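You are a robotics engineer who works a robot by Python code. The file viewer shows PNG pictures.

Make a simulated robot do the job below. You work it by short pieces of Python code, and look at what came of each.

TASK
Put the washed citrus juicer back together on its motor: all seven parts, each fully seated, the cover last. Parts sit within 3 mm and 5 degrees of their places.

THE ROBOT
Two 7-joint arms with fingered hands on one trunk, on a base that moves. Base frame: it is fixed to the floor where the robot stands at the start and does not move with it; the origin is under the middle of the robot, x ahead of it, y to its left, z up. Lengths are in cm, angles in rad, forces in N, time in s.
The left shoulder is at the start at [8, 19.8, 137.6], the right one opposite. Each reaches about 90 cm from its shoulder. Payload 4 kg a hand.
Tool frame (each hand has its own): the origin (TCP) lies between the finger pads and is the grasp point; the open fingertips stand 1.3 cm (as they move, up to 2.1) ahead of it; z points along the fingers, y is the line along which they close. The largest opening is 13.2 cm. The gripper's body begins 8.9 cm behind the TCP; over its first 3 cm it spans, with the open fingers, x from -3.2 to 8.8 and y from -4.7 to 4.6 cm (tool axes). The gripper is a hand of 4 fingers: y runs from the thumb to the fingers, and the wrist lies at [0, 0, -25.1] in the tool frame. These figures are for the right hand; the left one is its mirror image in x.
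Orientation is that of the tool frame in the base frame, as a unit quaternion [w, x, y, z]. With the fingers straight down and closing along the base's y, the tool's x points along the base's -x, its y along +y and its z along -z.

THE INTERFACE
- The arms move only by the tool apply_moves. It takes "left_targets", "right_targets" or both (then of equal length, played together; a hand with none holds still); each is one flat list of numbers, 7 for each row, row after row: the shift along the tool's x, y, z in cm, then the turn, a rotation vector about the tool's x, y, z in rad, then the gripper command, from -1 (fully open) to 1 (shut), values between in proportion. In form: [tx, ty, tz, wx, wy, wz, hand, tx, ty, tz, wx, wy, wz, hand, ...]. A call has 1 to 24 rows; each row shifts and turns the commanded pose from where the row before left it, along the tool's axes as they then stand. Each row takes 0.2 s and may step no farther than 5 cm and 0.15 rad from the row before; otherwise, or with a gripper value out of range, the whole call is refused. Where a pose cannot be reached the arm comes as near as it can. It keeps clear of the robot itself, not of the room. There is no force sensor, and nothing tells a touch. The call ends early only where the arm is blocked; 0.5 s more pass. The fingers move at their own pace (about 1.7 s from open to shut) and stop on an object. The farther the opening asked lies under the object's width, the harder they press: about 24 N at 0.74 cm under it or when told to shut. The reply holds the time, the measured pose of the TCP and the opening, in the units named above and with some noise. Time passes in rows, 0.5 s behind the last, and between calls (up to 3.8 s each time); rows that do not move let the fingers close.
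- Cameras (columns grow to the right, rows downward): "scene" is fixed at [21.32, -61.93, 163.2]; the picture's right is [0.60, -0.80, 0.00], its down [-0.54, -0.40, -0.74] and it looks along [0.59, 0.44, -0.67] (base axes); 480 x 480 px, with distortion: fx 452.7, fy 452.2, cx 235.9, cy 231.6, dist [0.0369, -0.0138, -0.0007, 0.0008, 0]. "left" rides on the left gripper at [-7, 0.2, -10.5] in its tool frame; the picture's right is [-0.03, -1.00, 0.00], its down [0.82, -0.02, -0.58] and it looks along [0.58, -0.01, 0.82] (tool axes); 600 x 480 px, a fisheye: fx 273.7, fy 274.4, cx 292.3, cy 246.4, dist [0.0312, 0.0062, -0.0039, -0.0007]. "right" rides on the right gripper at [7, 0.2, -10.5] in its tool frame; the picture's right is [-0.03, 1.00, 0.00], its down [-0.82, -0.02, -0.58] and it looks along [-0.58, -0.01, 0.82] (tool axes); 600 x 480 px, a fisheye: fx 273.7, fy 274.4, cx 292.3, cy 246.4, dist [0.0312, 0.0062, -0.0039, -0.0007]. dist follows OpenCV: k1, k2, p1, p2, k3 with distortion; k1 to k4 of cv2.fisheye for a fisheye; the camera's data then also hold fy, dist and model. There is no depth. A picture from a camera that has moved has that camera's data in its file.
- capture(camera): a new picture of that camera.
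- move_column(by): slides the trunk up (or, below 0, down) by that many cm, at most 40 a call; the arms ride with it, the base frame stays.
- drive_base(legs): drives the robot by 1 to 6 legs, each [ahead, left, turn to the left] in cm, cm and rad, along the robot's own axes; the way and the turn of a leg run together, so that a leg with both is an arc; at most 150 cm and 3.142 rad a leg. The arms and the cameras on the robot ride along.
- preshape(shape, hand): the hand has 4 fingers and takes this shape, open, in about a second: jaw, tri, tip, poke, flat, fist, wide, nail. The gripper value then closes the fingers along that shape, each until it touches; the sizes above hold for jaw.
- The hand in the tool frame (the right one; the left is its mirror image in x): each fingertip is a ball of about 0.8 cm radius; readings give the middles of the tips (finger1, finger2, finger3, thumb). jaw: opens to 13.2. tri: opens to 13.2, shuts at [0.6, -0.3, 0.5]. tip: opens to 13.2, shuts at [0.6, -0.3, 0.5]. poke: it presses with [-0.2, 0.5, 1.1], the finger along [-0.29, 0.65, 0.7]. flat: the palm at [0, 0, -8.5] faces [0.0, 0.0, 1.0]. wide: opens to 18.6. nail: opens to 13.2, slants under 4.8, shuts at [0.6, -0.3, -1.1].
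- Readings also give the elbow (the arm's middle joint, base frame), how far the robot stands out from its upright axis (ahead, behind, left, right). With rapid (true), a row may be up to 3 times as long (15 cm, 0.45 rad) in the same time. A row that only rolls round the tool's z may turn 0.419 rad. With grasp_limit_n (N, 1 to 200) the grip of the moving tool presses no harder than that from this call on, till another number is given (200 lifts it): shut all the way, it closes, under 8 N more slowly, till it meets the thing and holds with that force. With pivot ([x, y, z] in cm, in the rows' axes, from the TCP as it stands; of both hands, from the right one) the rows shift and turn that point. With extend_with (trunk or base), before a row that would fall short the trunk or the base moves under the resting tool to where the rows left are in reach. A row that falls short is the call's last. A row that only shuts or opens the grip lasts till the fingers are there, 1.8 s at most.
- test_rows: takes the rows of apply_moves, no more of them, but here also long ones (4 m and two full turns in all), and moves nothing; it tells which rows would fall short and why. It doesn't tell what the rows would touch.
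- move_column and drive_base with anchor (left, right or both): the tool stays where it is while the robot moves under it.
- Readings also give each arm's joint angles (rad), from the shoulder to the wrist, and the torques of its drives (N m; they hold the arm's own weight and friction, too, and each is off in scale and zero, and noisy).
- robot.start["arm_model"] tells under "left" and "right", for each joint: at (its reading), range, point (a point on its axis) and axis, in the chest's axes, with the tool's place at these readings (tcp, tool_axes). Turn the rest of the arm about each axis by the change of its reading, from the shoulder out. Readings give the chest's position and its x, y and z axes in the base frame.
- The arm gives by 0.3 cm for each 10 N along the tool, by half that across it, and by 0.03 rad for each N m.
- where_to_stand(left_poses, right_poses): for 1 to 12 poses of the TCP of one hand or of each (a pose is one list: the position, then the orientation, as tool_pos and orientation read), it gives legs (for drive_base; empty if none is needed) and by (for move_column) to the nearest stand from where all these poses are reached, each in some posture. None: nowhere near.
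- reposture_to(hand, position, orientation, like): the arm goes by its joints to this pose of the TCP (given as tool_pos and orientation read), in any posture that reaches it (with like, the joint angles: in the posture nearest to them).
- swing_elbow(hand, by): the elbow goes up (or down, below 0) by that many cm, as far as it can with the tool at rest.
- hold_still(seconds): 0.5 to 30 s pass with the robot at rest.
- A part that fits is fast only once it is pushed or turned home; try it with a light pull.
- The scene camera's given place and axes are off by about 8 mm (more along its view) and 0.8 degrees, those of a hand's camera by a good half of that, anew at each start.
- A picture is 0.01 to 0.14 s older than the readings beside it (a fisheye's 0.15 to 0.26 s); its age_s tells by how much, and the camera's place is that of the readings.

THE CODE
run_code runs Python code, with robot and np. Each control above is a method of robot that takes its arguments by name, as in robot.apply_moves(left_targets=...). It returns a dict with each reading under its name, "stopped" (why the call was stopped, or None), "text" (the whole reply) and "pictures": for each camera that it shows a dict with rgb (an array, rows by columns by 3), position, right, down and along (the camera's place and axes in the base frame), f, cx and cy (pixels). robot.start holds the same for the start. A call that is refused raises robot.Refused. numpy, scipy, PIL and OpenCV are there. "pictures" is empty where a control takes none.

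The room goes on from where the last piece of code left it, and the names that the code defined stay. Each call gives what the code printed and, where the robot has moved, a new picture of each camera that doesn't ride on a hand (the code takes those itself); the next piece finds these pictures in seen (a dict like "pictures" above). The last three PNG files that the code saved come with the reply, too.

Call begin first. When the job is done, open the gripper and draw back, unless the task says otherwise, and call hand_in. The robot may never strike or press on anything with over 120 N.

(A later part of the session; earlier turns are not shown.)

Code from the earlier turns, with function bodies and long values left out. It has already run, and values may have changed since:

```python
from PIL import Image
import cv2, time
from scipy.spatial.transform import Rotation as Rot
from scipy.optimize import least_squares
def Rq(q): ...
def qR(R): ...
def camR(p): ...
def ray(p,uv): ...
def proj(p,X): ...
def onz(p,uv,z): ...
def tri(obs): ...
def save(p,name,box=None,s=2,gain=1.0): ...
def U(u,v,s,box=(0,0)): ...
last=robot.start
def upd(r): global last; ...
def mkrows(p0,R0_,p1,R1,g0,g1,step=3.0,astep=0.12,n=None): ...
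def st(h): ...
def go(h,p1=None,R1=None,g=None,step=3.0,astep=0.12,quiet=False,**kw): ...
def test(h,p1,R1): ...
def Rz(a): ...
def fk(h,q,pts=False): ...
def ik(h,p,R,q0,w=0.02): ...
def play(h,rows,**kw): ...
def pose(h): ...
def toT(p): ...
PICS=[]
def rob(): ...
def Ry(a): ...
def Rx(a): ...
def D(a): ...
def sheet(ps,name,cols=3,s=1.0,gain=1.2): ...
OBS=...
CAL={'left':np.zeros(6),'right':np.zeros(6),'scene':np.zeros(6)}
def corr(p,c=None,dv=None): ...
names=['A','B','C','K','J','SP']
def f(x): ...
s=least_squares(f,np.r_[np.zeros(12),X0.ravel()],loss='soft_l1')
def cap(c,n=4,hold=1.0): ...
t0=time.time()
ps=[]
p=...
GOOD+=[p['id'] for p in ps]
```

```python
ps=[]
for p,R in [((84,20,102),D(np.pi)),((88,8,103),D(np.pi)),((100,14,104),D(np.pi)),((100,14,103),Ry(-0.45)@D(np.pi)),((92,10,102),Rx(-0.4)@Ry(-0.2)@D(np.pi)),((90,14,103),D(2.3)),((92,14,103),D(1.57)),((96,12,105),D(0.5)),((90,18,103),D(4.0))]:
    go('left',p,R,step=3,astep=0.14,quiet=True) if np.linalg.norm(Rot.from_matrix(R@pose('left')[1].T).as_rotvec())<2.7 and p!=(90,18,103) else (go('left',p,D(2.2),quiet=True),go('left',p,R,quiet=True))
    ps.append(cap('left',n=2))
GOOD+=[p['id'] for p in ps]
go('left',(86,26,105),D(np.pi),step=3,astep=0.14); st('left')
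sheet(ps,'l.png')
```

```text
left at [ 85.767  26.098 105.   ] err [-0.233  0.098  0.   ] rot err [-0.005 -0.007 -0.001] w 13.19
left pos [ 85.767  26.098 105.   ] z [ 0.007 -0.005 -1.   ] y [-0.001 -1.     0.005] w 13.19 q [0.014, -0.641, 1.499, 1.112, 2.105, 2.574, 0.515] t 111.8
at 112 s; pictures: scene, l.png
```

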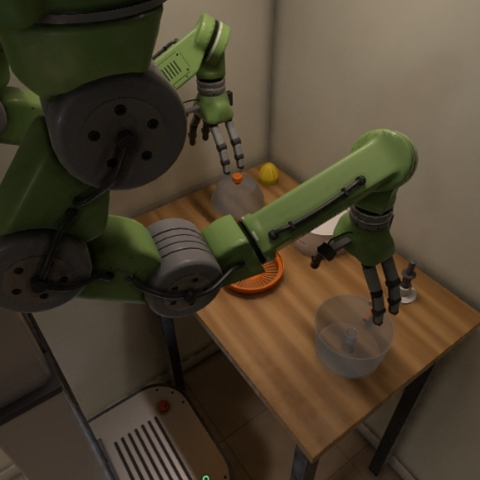

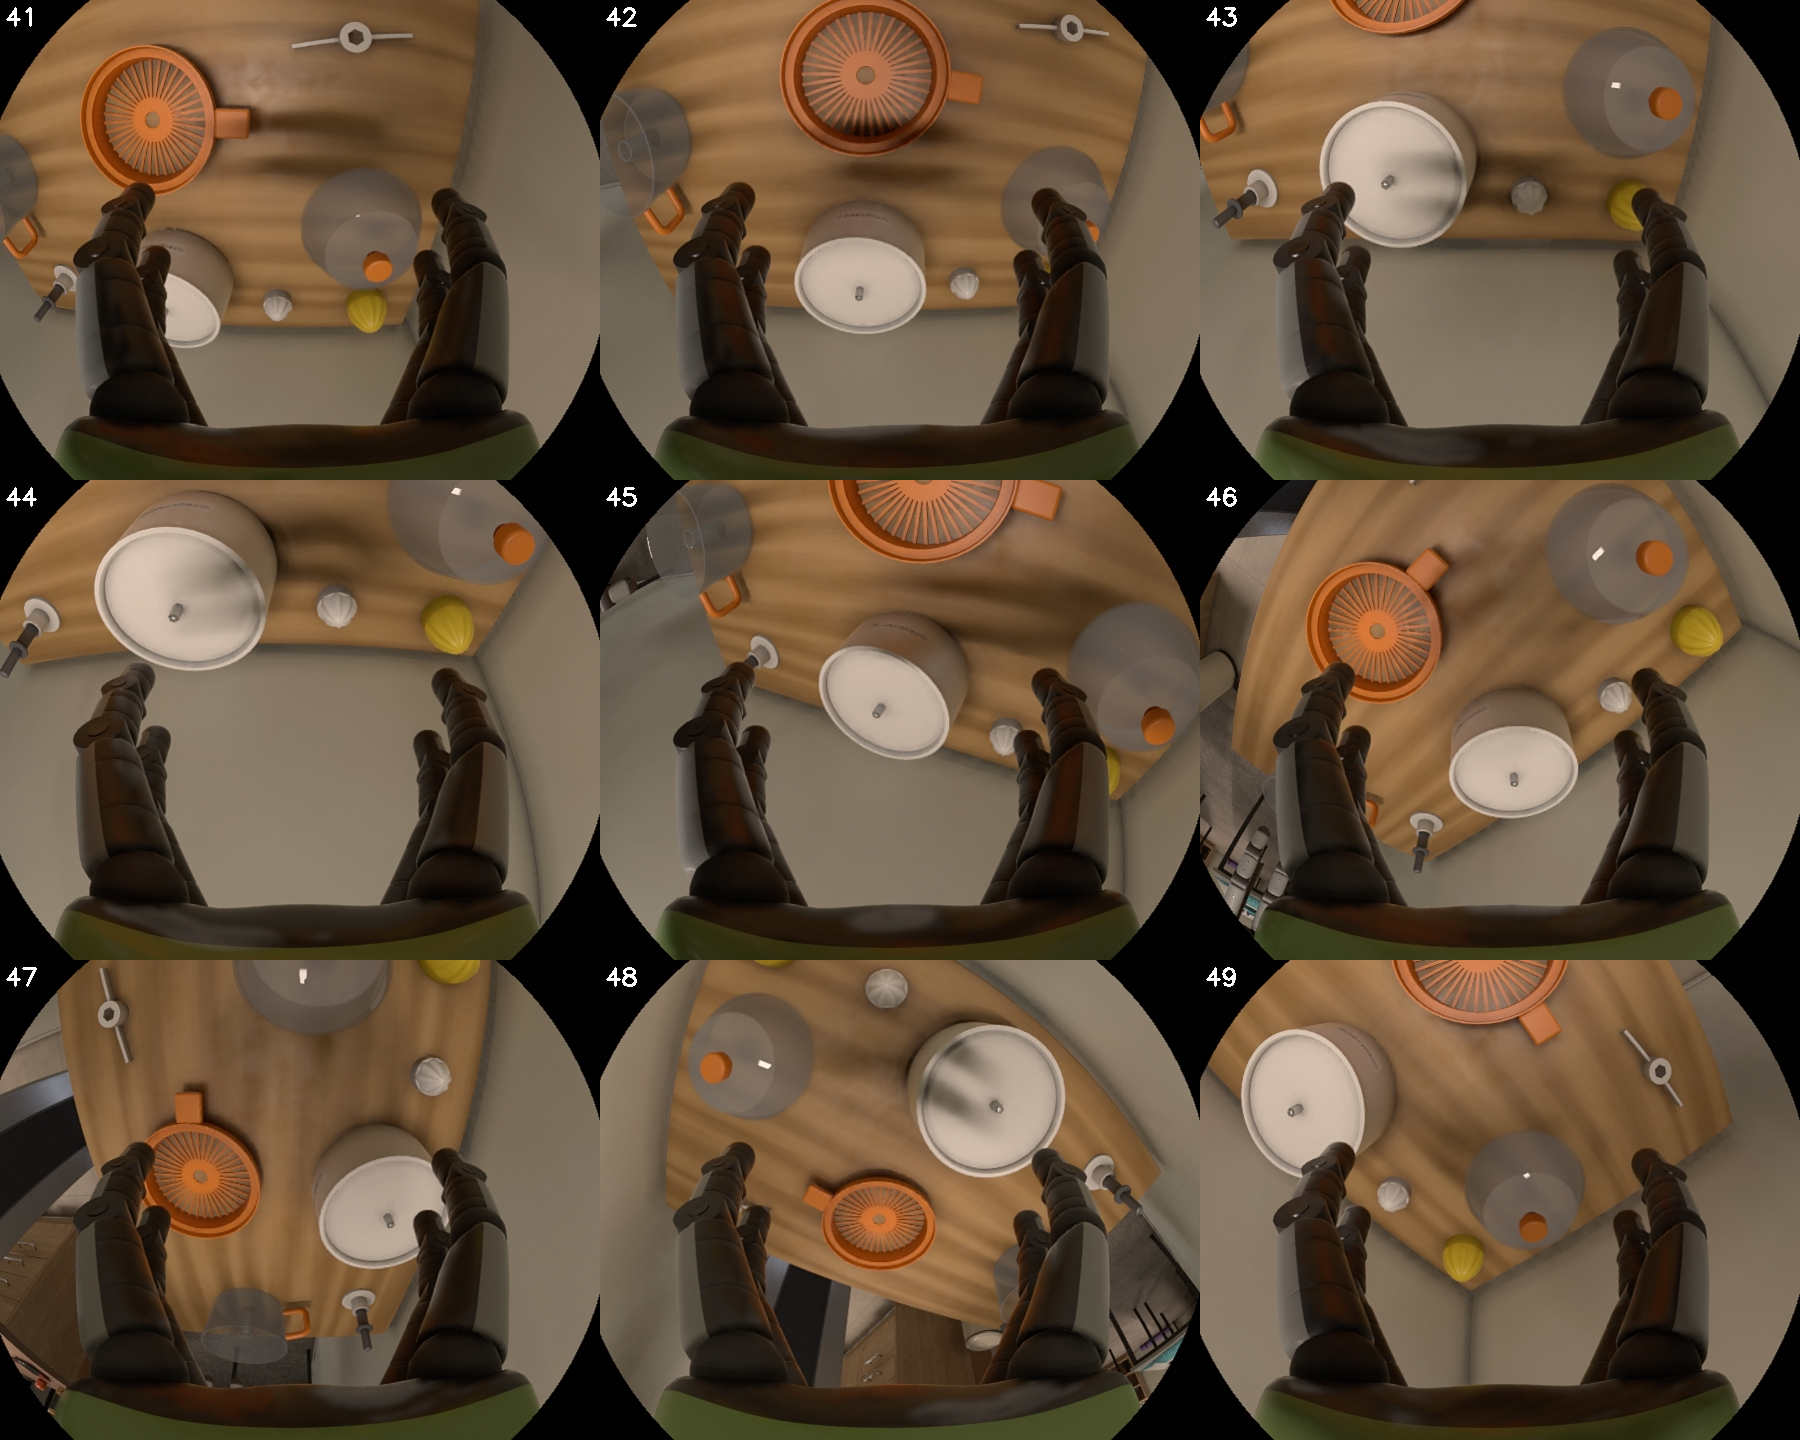

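```python
OBS={0:OBS[0],1:OBS[1],31:dict(C=(362,201)),
32:dict(A=(344,68),C=(341,289),J=(75,143),K=(542,221)),33:dict(C=(328,178),K=(565,118)),
34:dict(A=(451,105),B=(552,197),C=(308,265),SP=(70,128)),35:dict(A=(398,203),B=(418,320),C=(196,241),K=(294,374)),
36:dict(A=(261,271),B=(198,345),C=(122,172),J=(463,164)),37:dict(A=(366,319),B=(384,380),C=(226,360),J=(378,154),SP=(147,221)),
38:dict(A=(490,15),J=(142,62),SP=(229,274)),39:dict(A=(444,12),J=(207,183),C=(525,221),SP=(338,335)),40:dict(C=(486,103),J=(200,274)),
41:dict(A=(152,119),B=(355,37),K=(378,268)),42:dict(A=(265,75),B=(472,27),C=(259,297),J=(25,151)),43:dict(C=(185,185),K=(468,104)),
44:dict(C=(173,137),K=(518,66)),45:dict(C=(276,234),K=(560,249)),46:dict(A=(177,151),C=(314,303),K=(457,78)),47:dict(A=(200,216),B=(109,54),C=(390,264)),
48:dict(A=(279,260),C=(399,149),K=(113,108)),49:dict(B=(460,111),C=(91,152),K=(333,269))}
s=least_squares(f,s.x,loss='soft_l1')
print(s.x[:6],s.x[6:12]);print(dict(zip(names,s.x[12:].reshape(-1,3))));print(np.sqrt(np.mean(s.fun[:-12]**2)))
k=0
for i,o in OBS.items():
    print(i,{n:tuple(np.round(s.fun[k+2*j:k+2*j+2],1)) for j,n in enumerate(o)}.__repr__().replace('np.float64',''));k+=2*len(o)
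CAL['left']=s.x[:6];CAL['right']=s.x[6:12]
PT=dict(zip(names,s.x[12:].reshape(-1,3)))
def circ(c,r,n=72,R=None):
    t=np.linspace(0,2*np.pi,n,endpoint=False); o=np.c_[r*np.cos(t),r*np.sin(t),0*t]
    if R is not None: o=o@R.T
    return np.array(c)+o
def view(p,center,half=10,size=900,gain=1.2,curves=(),name=None,up=None):
    """virtual pinhole view toward center; half = half-width in cm at that distance"""
    q=corr(p); d=np.array(center,float)-q['position']; L=np.linalg.norm(d); d/=L
    rt=np.cross(q['down'] if up is None else -np.array(up,float),d); rt/=np.linalg.norm(rt); dn=np.cross(d,rt)
    g=(np.arange(size)-(size-1)/2)/(size/2)*half
    X=np.array(center)+g[None,:,None]*rt+g[:,None,None]*dn
    st_=8; gi=np.linspace(g[0],g[-1],size//st_+1)
    Xs=np.array(center)+gi[None,:,None]*rt+gi[:,None,None]*dn
    uv=proj(q,Xs.reshape(-1,3)).reshape(len(gi),len(gi),2).astype(np.float32)
    from scipy.ndimage import map_coordinates
    ii=np.linspace(0,len(gi)-1,size); I,J=np.meshgrid(ii,ii,indexing='ij')
    mx=map_coordinates(uv[...,0],[I,J],order=1).astype(np.float32);my=map_coordinates(uv[...,1],[I,J],order=1).astype(np.float32)
    a=cv2.remap(p['rgb'],mx,my,cv2.INTER_CUBIC)
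    a=np.clip(255*(a/255.)**(1/gain),0,255).astype(np.uint8)
    v=dict(position=q['position'],right=rt,down=dn,along=d,f=L/half*size/2,fy=L/half*size/2,cx=(size-1)/2,cy=(size-1)/2,dist=np.zeros(5),model='radial',cam='virt',id=p['id'])
    cols=[(0,255,0),(0,255,255),(255,0,255),(60,120,255),(255,255,0),(255,0,0)]
    for k,cv_ in enumerate(curves):
        for u in proj(v,cv_):
            if np.all(np.abs(u)<5000): cv2.circle(a,(int(round(u[0]*16)),int(round(u[1]*16))),20,cols[k%6],-1,cv2.LINE_AA,4)
    v['rgb']=a
    if name: Image.fromarray(a).save(name)
    return v
CAL['virt']=np.zeros(6)
def grid(vs,name,cols=3):
    h,w=vs[0]['rgb'].shape[:2];rows=(len(vs)+cols-1)//cols
    A=np.zeros((rows*h,min(cols,len(vs))*w,3),np.uint8)
    for i,p in enumerate(vs):
        a=p['rgb'].copy(); cv2.putText(a,str(p['id']),(5,25),0,0.8,(255,255,255),2)
        A[i//cols*h:i//cols*h+h,i%cols*w:i%cols*w+w]=a
    Image.fromarray(A).save(name)
c=PT['C'];a=PT['A']
grid([view(PICS[i],[c[0],c[1],90],10,600,curves=[circ([c[0],c[1],92],7.7)]) for i in (32,33,36,42,44,48)],'a.png')
grid([view(PICS[i],[a[0],a[1],86],10,600,curves=[circ([a[0],a[1],88],7.5),circ(a,0.8,12)]) for i in (32,34,36,41,42,48)],'b.png')
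```

```text
[ 0.01  -0.281  0.244 -0.005 -0.002  0.002] [ 0.067 -0.071  1.104 -0.003 -0.003 -0.005]
{'A': array([80.996,  5.3  , 85.168]), 'B': array([73.514, 25.097, 86.55 ]), 'C': array([101.851,   4.817,  93.   ]), 'K': array([93.536, 28.466, 92.894]), 'J': array([ 84.709, -21.975,  90.293]), 'SP': array([104.213, -18.594,  94.908])}
0.7112473331541138
0 {'A': ((0.4), (-0.6)), 'J': ((-1.3), (-0.8)), 'SP': ((-0.3), (-1.0))}
1 {'A': ((0.2), (0.5)), 'B': ((0.6), (-0.6)), 'C': ((0.3), (0.9)), 'K': ((-0.5), (0.5)), 'J': ((-0.3), (1.2))}
31 {'C': ((-0.8), (-1.0))}
32 {'A': ((0.2), (0.2)), 'C': ((-0.5), (-0.1)), 'J': ((-0.3), (-0.4)), 'K': ((-0.2), (0.2))}
33 {'C': ((0.4), (2.0)), 'K': ((-0.1), (-1.0))}
34 {'A': ((0.1), (0.7)), 'B': ((-0.6), (0.6)), 'C': ((0.1), (1.0)), 'SP': ((-0.5), (-1.9))}
35 {'A': ((1.1), (0.7)), 'B': ((0.3), (0.9)), 'C': ((0.5), (-0.1)), 'K': ((-0.0), (0.7))}
36 {'A': ((-0.3), (-0.7)), 'B': ((0.5), (-0.7)), 'C': ((-0.9), (-2.5)), 'J': ((-0.3), (-0.6))}
37 {'A': ((-0.3), (-0.5)), 'B': ((0.7), (-0.1)), 'C': ((0.5), (0.9)), 'J': ((0.3), (1.3)), 'SP': ((-1.6), (0.4))}
38 {'A': ((0.6), (-0.2)), 'J': ((0.8), (0.6)), 'SP': ((1.2), (0.3))}
39 {'A': ((-1.6), (0.3)), 'J': ((-0.1), (0.9)), 'C': ((0.4), (-0.0)), 'SP': ((0.2), (-0.6))}
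40 {'C': ((-0.7), (0.1)), 'J': ((1.4), (-0.1))}
41 {'A': ((-0.3), (1.3)), 'B': ((0.5), (0.5)), 'K': ((0.9), (1.3))}
42 {'A': ((-0.0), (-0.9)), 'B': ((-0.2), (-0.1)), 'C': ((-0.3), (-0.1)), 'J': ((-0.5), (-0.6))}
43 {'C': ((-0.6), (-0.9)), 'K': ((-1.0), (-0.5))}
44 {'C': ((-0.1), (0.2)), 'K': ((-1.3), (-0.4))}
45 {'C': ((0.2), (0.2)), 'K': ((-1.2), (0.5))}
46 {'A': ((0.2), (-0.1)), 'C': ((0.6), (-0.5)), 'K': ((0.0), (-0.6))}
47 {'A': ((0.2), (0.2)), 'B': ((-0.3), (0.0)), 'C': ((-0.1), (-0.3))}
48 {'A': ((0.7), (-0.9)), 'C': ((-0.0), (0.1)), 'K': ((0.2), (-0.5))}
49 {'B': ((0.6), (-0.4)), 'C': ((-0.2), (0.3)), 'K': ((1.1), (0.8))}
at 112 s; pictures: a.png, b.png
```

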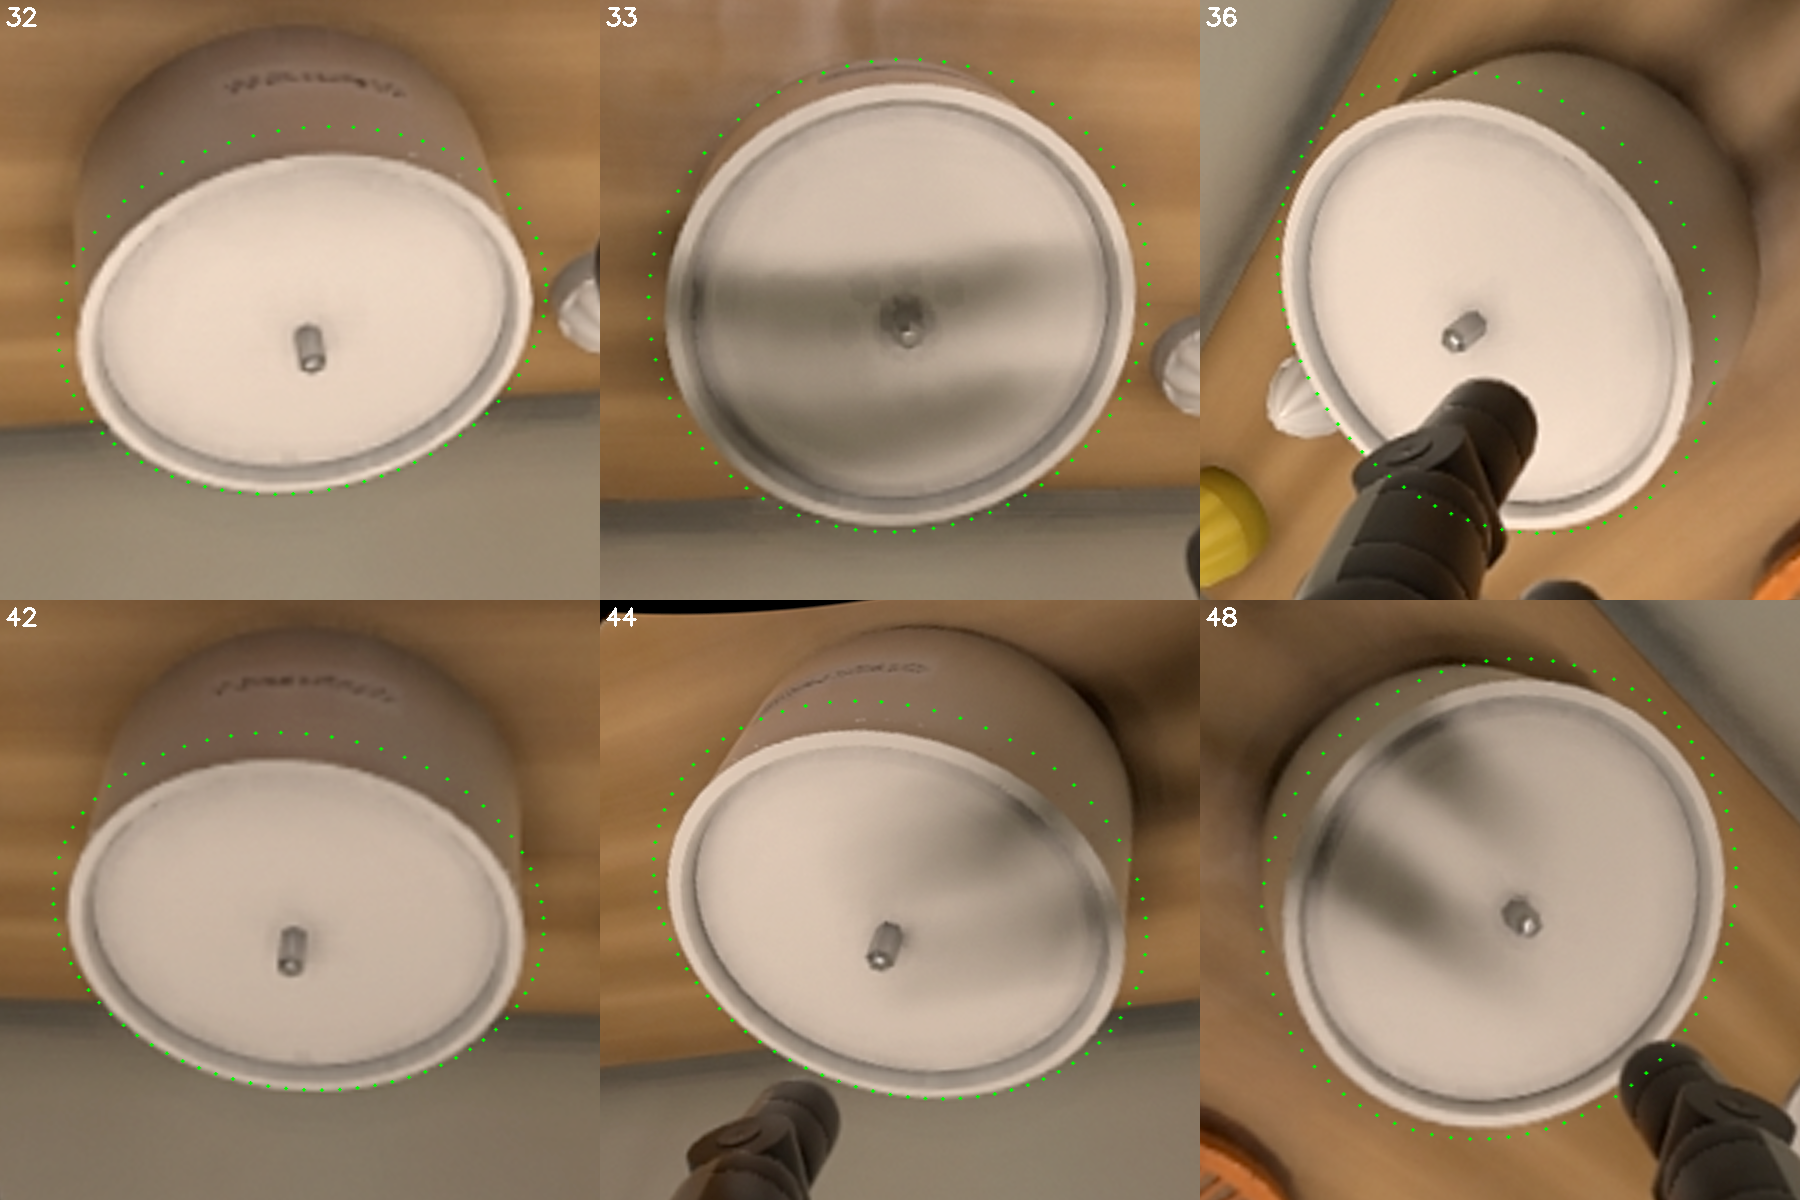

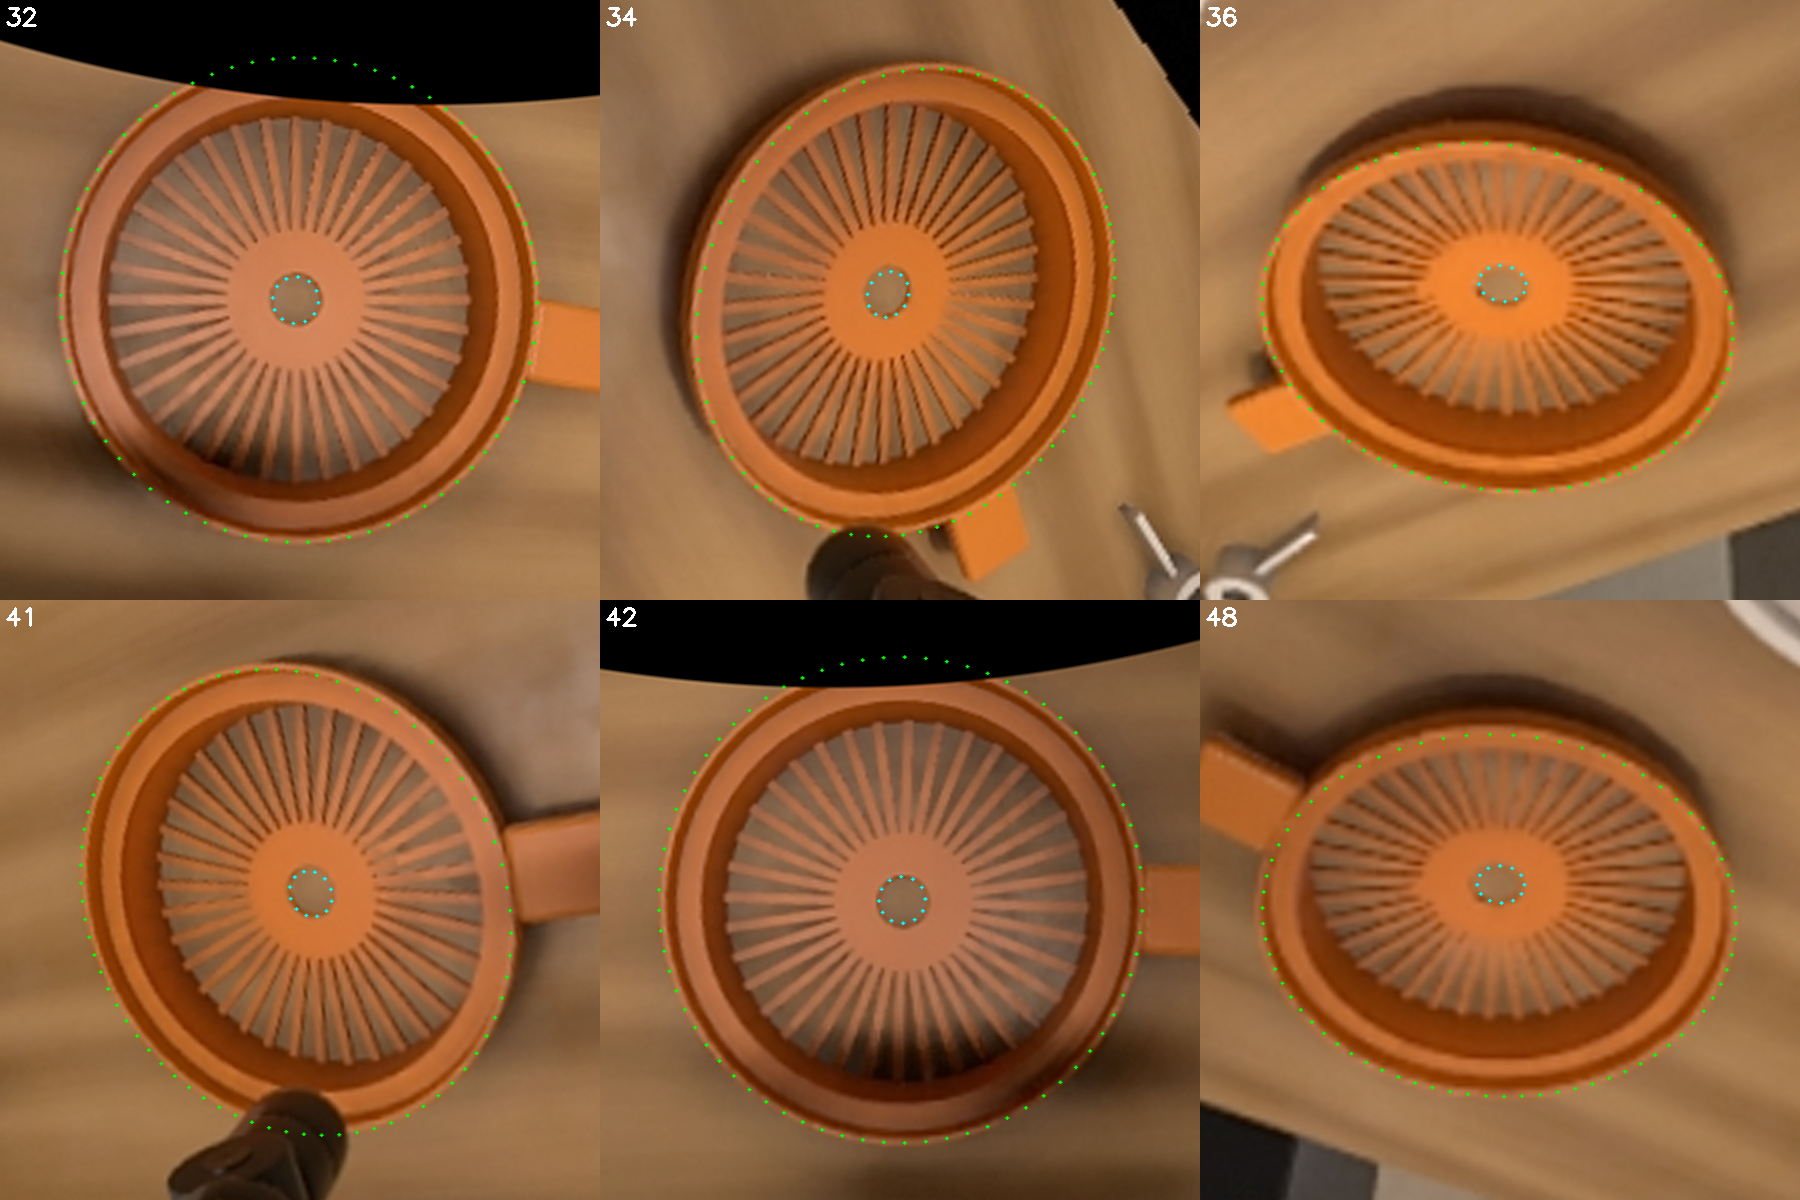

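```python
from scipy.ndimage import map_coordinates, gaussian_filter
MASK={}
for c in ('left','right'):
    S=np.array([PICS[i]['rgb'].astype(float) for i in range(50) if PICS[i]['cam']==c])
    m=np.percentile(S.mean(-1),70,axis=0)<75
    m|=(S.mean(-1).std(0)<14)&(np.arange(480)[:,None]>330)&(np.percentile(S.mean(-1),70,axis=0)<100)
    MASK[c]=cv2.dilate(m.astype(np.uint8),np.ones((9,9)))>0
CH={'B':np.array([0,0,1.]),'O':np.array([1,-1.,0]),'L':np.array([1,1,1.])/3,'Y':np.array([0,1.,-1]),'RB':np.array([1,0,-1.])}
def edges(p,q,P,Pout,ch,pol,rng=4,thr=3,mask=True):
    """P pts on curve, Pout pts slightly outside; pol=+1: inside brighter; 0: any; 'ridge'"""
    img=gaussian_filter(p['rgb'].astype(float)@CH[ch],0.6)
    u=proj(q,P);uo=proj(q,Pout)
    tg=np.roll(u,-1,0)-np.roll(u,1,0); n=np.c_[tg[:,1],-tg[:,0]]; n/=np.linalg.norm(n,axis=1,keepdims=True)+1e-9
    n*=np.sign(np.sum(n*(uo-u),1))[:,None]
    t=np.arange(-rng-.5,rng+.51,0.25)
    S=u[:,None]+t[None,:,None]*n[:,None]
    ok=(S[...,0].min(1)>1)&(S[...,0].max(1)<img.shape[1]-2)&(S[...,1].min(1)>1)&(S[...,1].max(1)<img.shape[0]-2)
    I=map_coordinates(img,[S[...,1],S[...,0]],order=3,mode='nearest')
    if mask and p['cam'] in MASK:
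        ok&=~(map_coordinates(MASK[p['cam']].astype(float),[S[...,1],S[...,0]],order=0,mode='nearest').max(1)>0)
    if pol=='ridge': g=(I[:,2:-2]-(np.roll(I,6,1)+np.roll(I,-6,1))[:,2:-2]/2); g[:,:4]=0; g[:,-4:]=0
    else:
        g=(I[:,:-4]-I[:,4:]); g=np.abs(g) if pol==0 else g*pol
    tt=t[2:-2];k=g.argmax(1);ok&=(g.max(1)>thr)&(k>0)&(k<len(tt)-1)
    k=np.clip(k,1,len(tt)-2);i=np.arange(len(k));a,b_,c=g[i,k-1],g[i,k],g[i,k+1]
    d=tt[k]+0.25*0.5*(a-c)/np.minimum(a-2*b_+c,-1e-9)
    return ok,u+d[:,None]*n,n
def cedges(p,q,C,rng):
    c=C['x'];N=C.get('n',72);R=C.get('R')
    P=circ(c[:3],c[3],N,R);Po=circ(c[:3],c[3]+0.05,N,R)
    ok,e,n=edges(p,q,P,Po,C['ch'],C['pol'],rng,C.get('thr',4),C.get('mask',True))
    if C.get('side'):
        d=(P-q['position']);d/=np.linalg.norm(d,axis=1,keepdims=True)
        s_=np.sum(d*(Po-P)/0.05,1); ok&=(s_*C['side']>C.get('smin',0.0))
    if 'sel' in C: ok&=C['sel'](p,P)
    return ok,e,n
def fit(Cs,ids,cal=False,rngs=(5,3,2,1.5),pv=True,fixz=(),verbose=True):
    keys=list(Cs);dv=np.zeros((len(ids),6))
    for rng in rngs:
        M=[]
        for j,i in enumerate(ids):
            p=PICS[i];q=corr(p,dv=dv[j])
            for k,key in enumerate(keys):
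                if 'ids' in Cs[key] and i not in Cs[key]['ids']: continue
                ok,e,n=cedges(p,q,Cs[key],min(rng,Cs[key].get('maxr',9)))
                if ok.sum()>=4: M.append((j,k,ok,e[ok],n[ok]))
        nk=len(keys);x0=np.r_[np.concatenate([Cs[k]['x'] for k in keys]),CAL['left'] if cal else [],CAL['right'] if cal else [],dv.ravel() if pv else []]
        def F(x,split=False):
            o=4*nk;cl=dict(CAL)
            if cal: cl['left']=x[o:o+6];cl['right']=x[o+6:o+12];o+=12
            d=x[o:].reshape(-1,6) if pv else dv
            qs=[corr(PICS[i],cl[PICS[i]['cam']],d[j]) for j,i in enumerate(ids)]
            res=[np.sum((proj(qs[j],circ(x[4*k:4*k+3],x[4*k+3],len(ok),Cs[keys[k]].get('R'))[ok])-e)*n,1) for j,k,ok,e,n in M]
            if split: return res
            pr=[(d/[0.04,0.04,0.04,.001,.001,.001]).ravel()*0.6]
            for k,key in enumerate(keys):
                for idx,val in Cs[key].get('fix',{}).items(): pr.append([(x[4*k+idx]-val)*300])
            return np.concatenate(res+pr)
        s=least_squares(F,x0,loss='soft_l1',f_scale=0.4,x_scale='jac',max_nfev=12);x=s.x;o=4*nk
        for k,key in enumerate(keys): Cs[key]['x']=x[4*k:4*k+4]
        if cal: CAL['left']=x[o:o+6];CAL['right']=x[o+6:o+12];o+=12
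        if pv: dv=x[o:].reshape(-1,6)
    res=F(x,True)
    if verbose:
        for k,key in enumerate(keys):
            rr=[r for r,m in zip(res,M) if m[1]==k]
            rr=np.concatenate(rr) if rr else np.array([np.nan]); print(key,Cs[key]['x'],'n',len(rr),'mad %.2f'%np.median(np.abs(rr)))
    return dv
Cs={'motor':dict(x=np.array([101.85,4.82,92.5,7.15]),ch='B',pol=1,thr=8),
'hole':dict(x=np.array([81,5.3,85.17,0.85]),ch='RB',pol=-1,n=20,maxr=2.5),
'srim':dict(x=np.array([81,5.3,87.9,7.5]),ch='O',pol=1,side=1,maxr=3),
'hub':dict(x=np.array([73.51,25.1,86.55,1.4]),ch='B',pol=1,n=24,thr=8,maxr=2.5),
'disc':dict(x=np.array([104.2,-18.6,85.2,3.0]),ch='B',pol=1,n=36,thr=10,maxr=3),
'knob':dict(x=np.array([93.54,28.47,92.9,1.4]),ch='RB',pol=1,n=24,thr=8,side=1,maxr=3)}
t0=time.time()
dv=fit(Cs,GOOD,cal=False,pv=False,rngs=(6,4,3))
dv=fit(Cs,GOOD,cal=True,pv=False,rngs=(3,2))
dv=fit(Cs,GOOD,cal=True,pv=True,rngs=(2,1.5))
print(CAL,dv.std(0),time.time()-t0)
```

```text
motor [101.878   4.81   92.379   7.106] n 1186 mad 0.37
hole [80.981  5.308 85.115  0.847] n 286 mad 0.35
srim [80.991  5.315 87.886  7.592] n 578 mad 0.34
hub [73.512 25.101 86.642  1.399] n 217 mad 0.46
disc [104.371 -18.713  85.358   2.995] n 479 mad 0.49
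knob [93.55  28.401 93.235  1.321] n 156 mad 0.37
motor [101.873   4.813  92.478   7.103] n 1178 mad 0.29
hole [80.994  5.323 85.225  0.847] n 287 mad 0.32
srim [80.996  5.332 87.99   7.588] n 569 mad 0.34
hub [73.5   25.127 86.79   1.404] n 215 mad 0.32
disc [104.363 -18.705  85.398   2.986] n 476 mad 0.32
knob [93.541 28.409 93.413  1.318] n 161 mad 0.39
motor [101.883   4.806  92.481   7.098] n 1194 mad 0.08
hole [81.009  5.318 85.185  0.851] n 288 mad 0.08
srim [81.018  5.321 87.942  7.599] n 585 mad 0.08
hub [73.51  25.141 86.832  1.407] n 215 mad 0.08
disc [104.39  -18.681  85.382   2.972] n 471 mad 0.11
knob [93.528 28.351 93.459  1.332] n 161 mad 0.11
{'left': array([-0.027,  0.006,  0.196,  0.003,  0.   ,  0.003]), 'right': array([ 0.038, -0.097,  1.053, -0.006, -0.001, -0.004]), 'scene': array([0., 0., 0., 0., 0., 0.]), 'virt': array([0., 0., 0., 0., 0., 0.])} [0.051 0.051 0.059 0.    0.    0.001] 103.99300408363342
at 112 s; pictures: none, as the robot has not moved
```

```python
def ball(p,c,r,n=24):
    q=corr(p);d=np.array(c)-q['position'];d/=np.linalg.norm(d);a=np.cross(d,[0.3,0.2,1]);a/=np.linalg.norm(a)
    return circ(c,r,n,np.array([a,np.cross(d,a),d]).T)
vs=[]
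for i,h in ((32,'right'),(42,'left')):
    p=PICS[i];t,R=p['tool']
    vs.append(view(p,t,10,800,gain=1.6,curves=[ball(p,t+R@np.array(x),0.8) for x in robot.start[h+'_fingertips']]))
grid(vs,'a.png')
J=PT['J']
grid([view(PICS[i],[J[0],J[1],89],11,600,curves=[circ([J[0],J[1],93],7.3),circ([J[0],J[1],85],6.5),circ([J[0],J[1],90.4],1.3,16)]) for i in (0,32,36,37,39,40)],'b.png')
sp=Cs['disc']['x']
grid([view(PICS[i],[sp[0],sp[1],90],6.5,600,gain=1.6,up=(0,0,1),curves=[circ([sp[0],sp[1],95],0.6,12),circ([sp[0],sp[1],91.5],1.4,16)]) for i in (0,34,37,38,39,40)],'c.png')
```

```text
at 112 s; pictures: a.png, b.png, c.png
```

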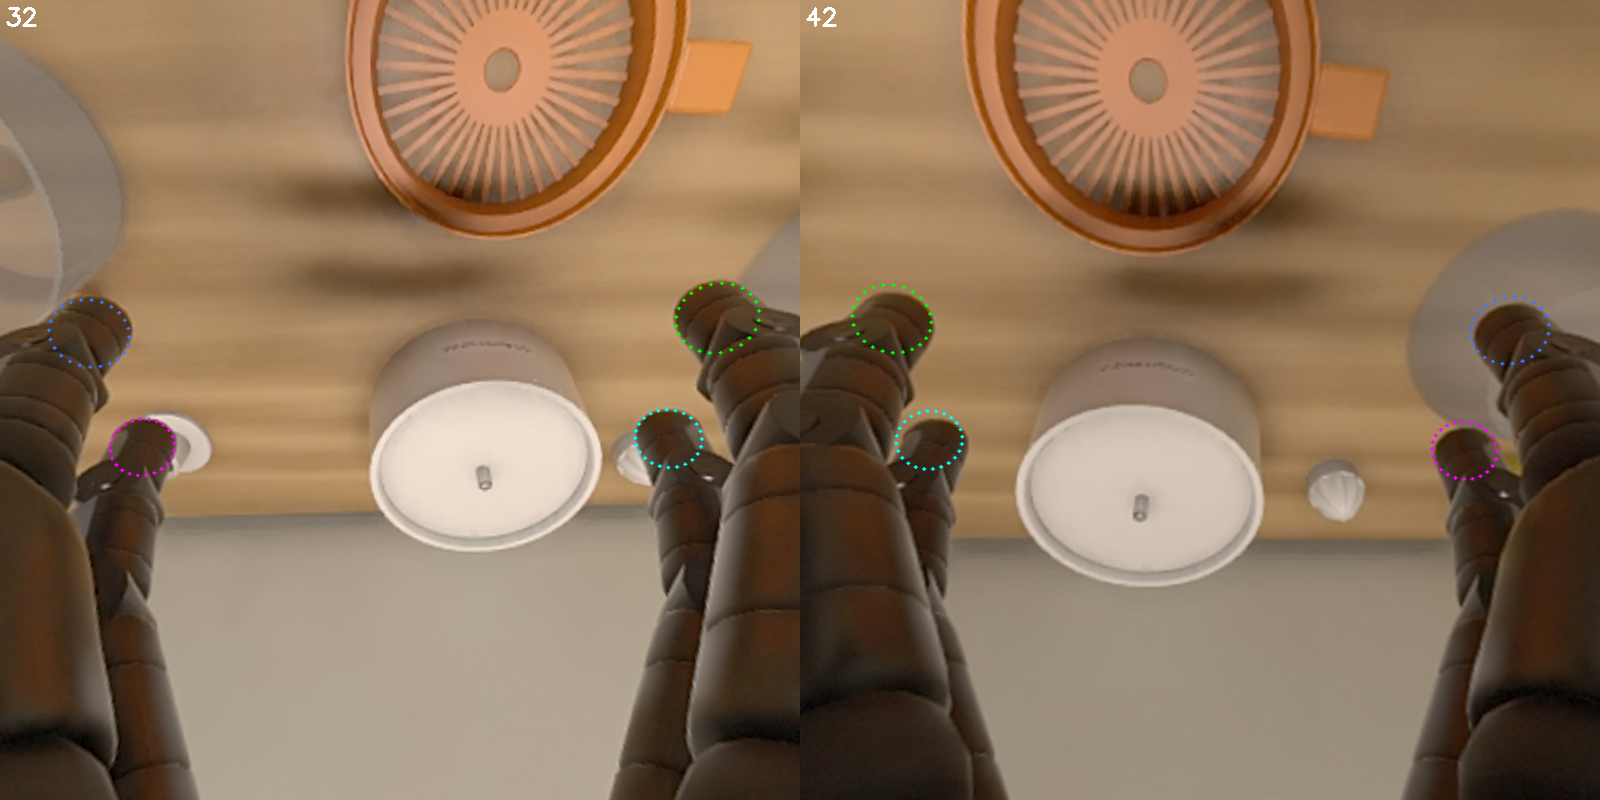

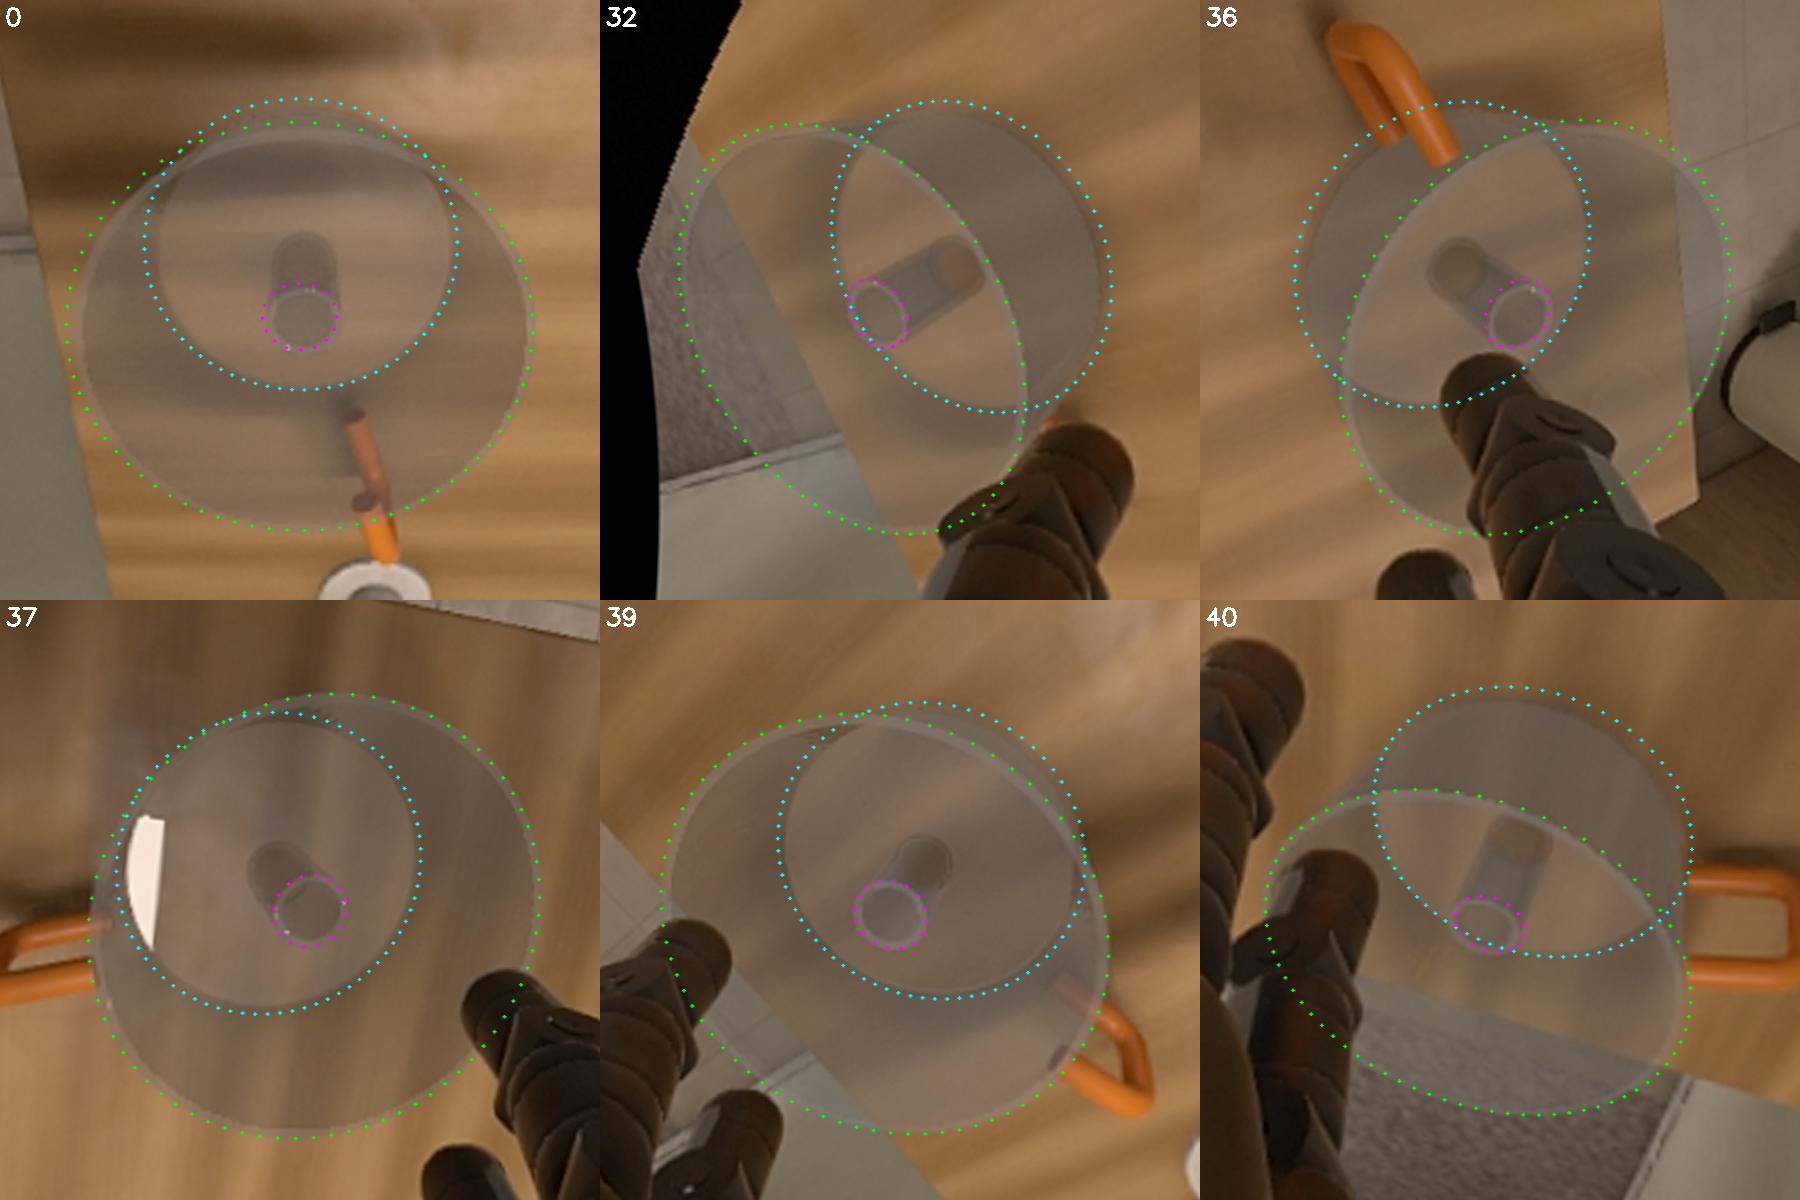

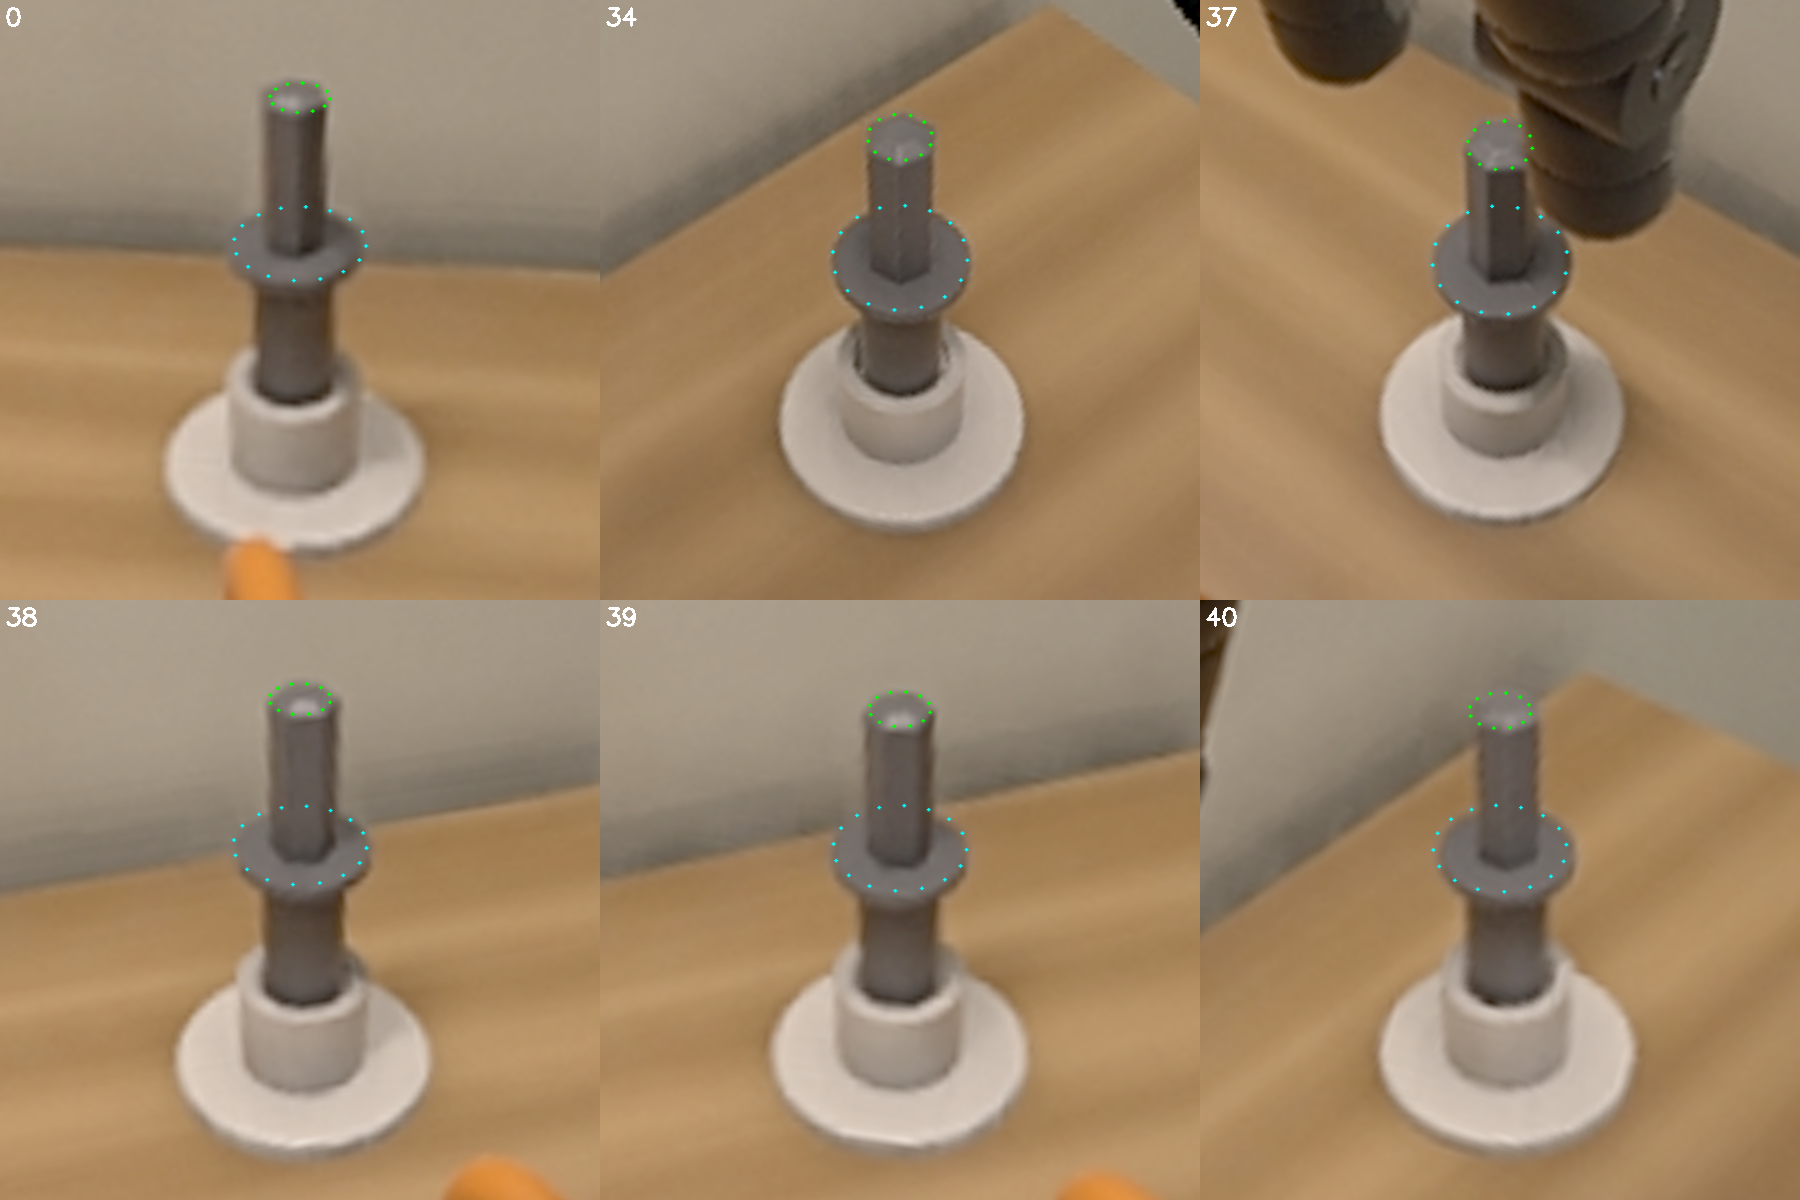

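```python
C_=lambda i:corr(PICS[i])
print('back left corner',tri([(C_(44),(474,176)),(C_(46),(541,146)),(C_(49),(271,330)),(C_(41),(405,324))]))
print('back right corner',tri([(C_(37),(93,67)),(C_(34),(31,110)),(C_(39),(279,336)),(C_(0),U(472,685,2))]))
print('front right',tri([(C_(37),(524,63)),(C_(39),(61,95)),(C_(0),U(337,31,2))]))
print('front left',tri([(C_(49),(531,164)),(C_(1),U(351,543,2)),(C_(34),(586,216))]))
# wall corner (vertical line): planes through rays
A_=[];b_=[]
for i,uv in [(49,(271,400)),(44,(533,380)),(35,(183,440)),(33,(590,295)),(32,(585,365)),(46,(580,165))]:
    q=C_(i);d=ray(q,uv)[0];n=np.array([d[1],-d[0]]);n/=np.linalg.norm(n);A_.append(n);b_.append(n@q['position'][:2])
w=np.linalg.lstsq(np.array(A_),np.array(b_),rcond=None)[0];print('wall corner',w,np.array(A_)@w-b_)
RI=[0,32,34,35,36,37,38,39,40]
Cj={'jrim':dict(x=np.array([84.7,-21.95,93,7.1]),ch='B',pol='ridge',thr=2.5),
'jtube':dict(x=np.array([84.7,-21.95,90.35,1.15]),ch='B',pol='ridge',thr=2.5,n=24,maxr=3)}
fit(Cj,[0,32,36,37,38,39,40],rngs=(4,3,2.5))
print('yellow',tri([(C_(44),(454,170)),(C_(46),(513,163)),(C_(49),(262,320)),(C_(41),(368,332))]))
print('small',tri([(C_(44),(338,138)),(C_(47),(441,117)),(C_(48),(286,26)),(C_(42),(367,294))]))
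grid([view(PICS[i],[106.5,17.5,86.5],4,600,gain=1.3,up=(0,0,1) if i!=48 else None) for i in (44,47,48)]+[view(PICS[i],[106.5,31,87.5],5,600,gain=1.3,up=(0,0,1)) for i in (44,46,49)],'a.png')
grid([view(PICS[i],[93.5,28.4,88.5],10,600,gain=1.3,up=(0,0,1),curves=[circ([93.53,28.35,85],7),circ([93.53,28.35,91],4.5)]) for i in (41,43,46,48,49,35)],'b.png')
```

```text
back left corner (array([112.376,  39.458,  84.711]), [array([-1. , -0.2]), array([ 1.4, -1.2]), array([0.6, 0.9]), array([-1.8, -0.4])])
back right corner (array([114.081, -32.739,  84.213]), [array([-1.7,  1.6]), array([-0.5, -0.8]), array([-0. ,  0.3]), array([-0. , -1.4])])
front right (array([ 65.91 , -33.276,  84.944]), [array([-1.3,  1.1]), array([-0.3,  0.2]), array([-1.7, -0.5])])
front left (array([64.742, 38.595, 84.645]), [array([ 0.7, -0.4]), array([-0. , -0.5]), array([-0.1,  0.2])])
wall corner [111.201  39.036] [-0.114 -0.674 -1.034 -0.383  2.639 -0.495]
jrim [ 84.702 -21.883  93.051   7.117] n 393 mad 0.26
jtube [ 84.698 -21.856  90.612   1.166] n 162 mad 0.16
yellow (array([105.7  ,  30.414,  91.174]), [array([ 4.3, -1. ]), array([1.3, 2.2]), array([-2.5, -2.6]), array([ 0.5, -0.2])])
small (array([106.087,  18.426,  88.149]), [array([0.5, 1.1]), array([-1.2,  2. ]), array([-0.6, -1.6]), array([ 0.4, -0.9])])
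at 112 s; pictures: a.png, b.png
```

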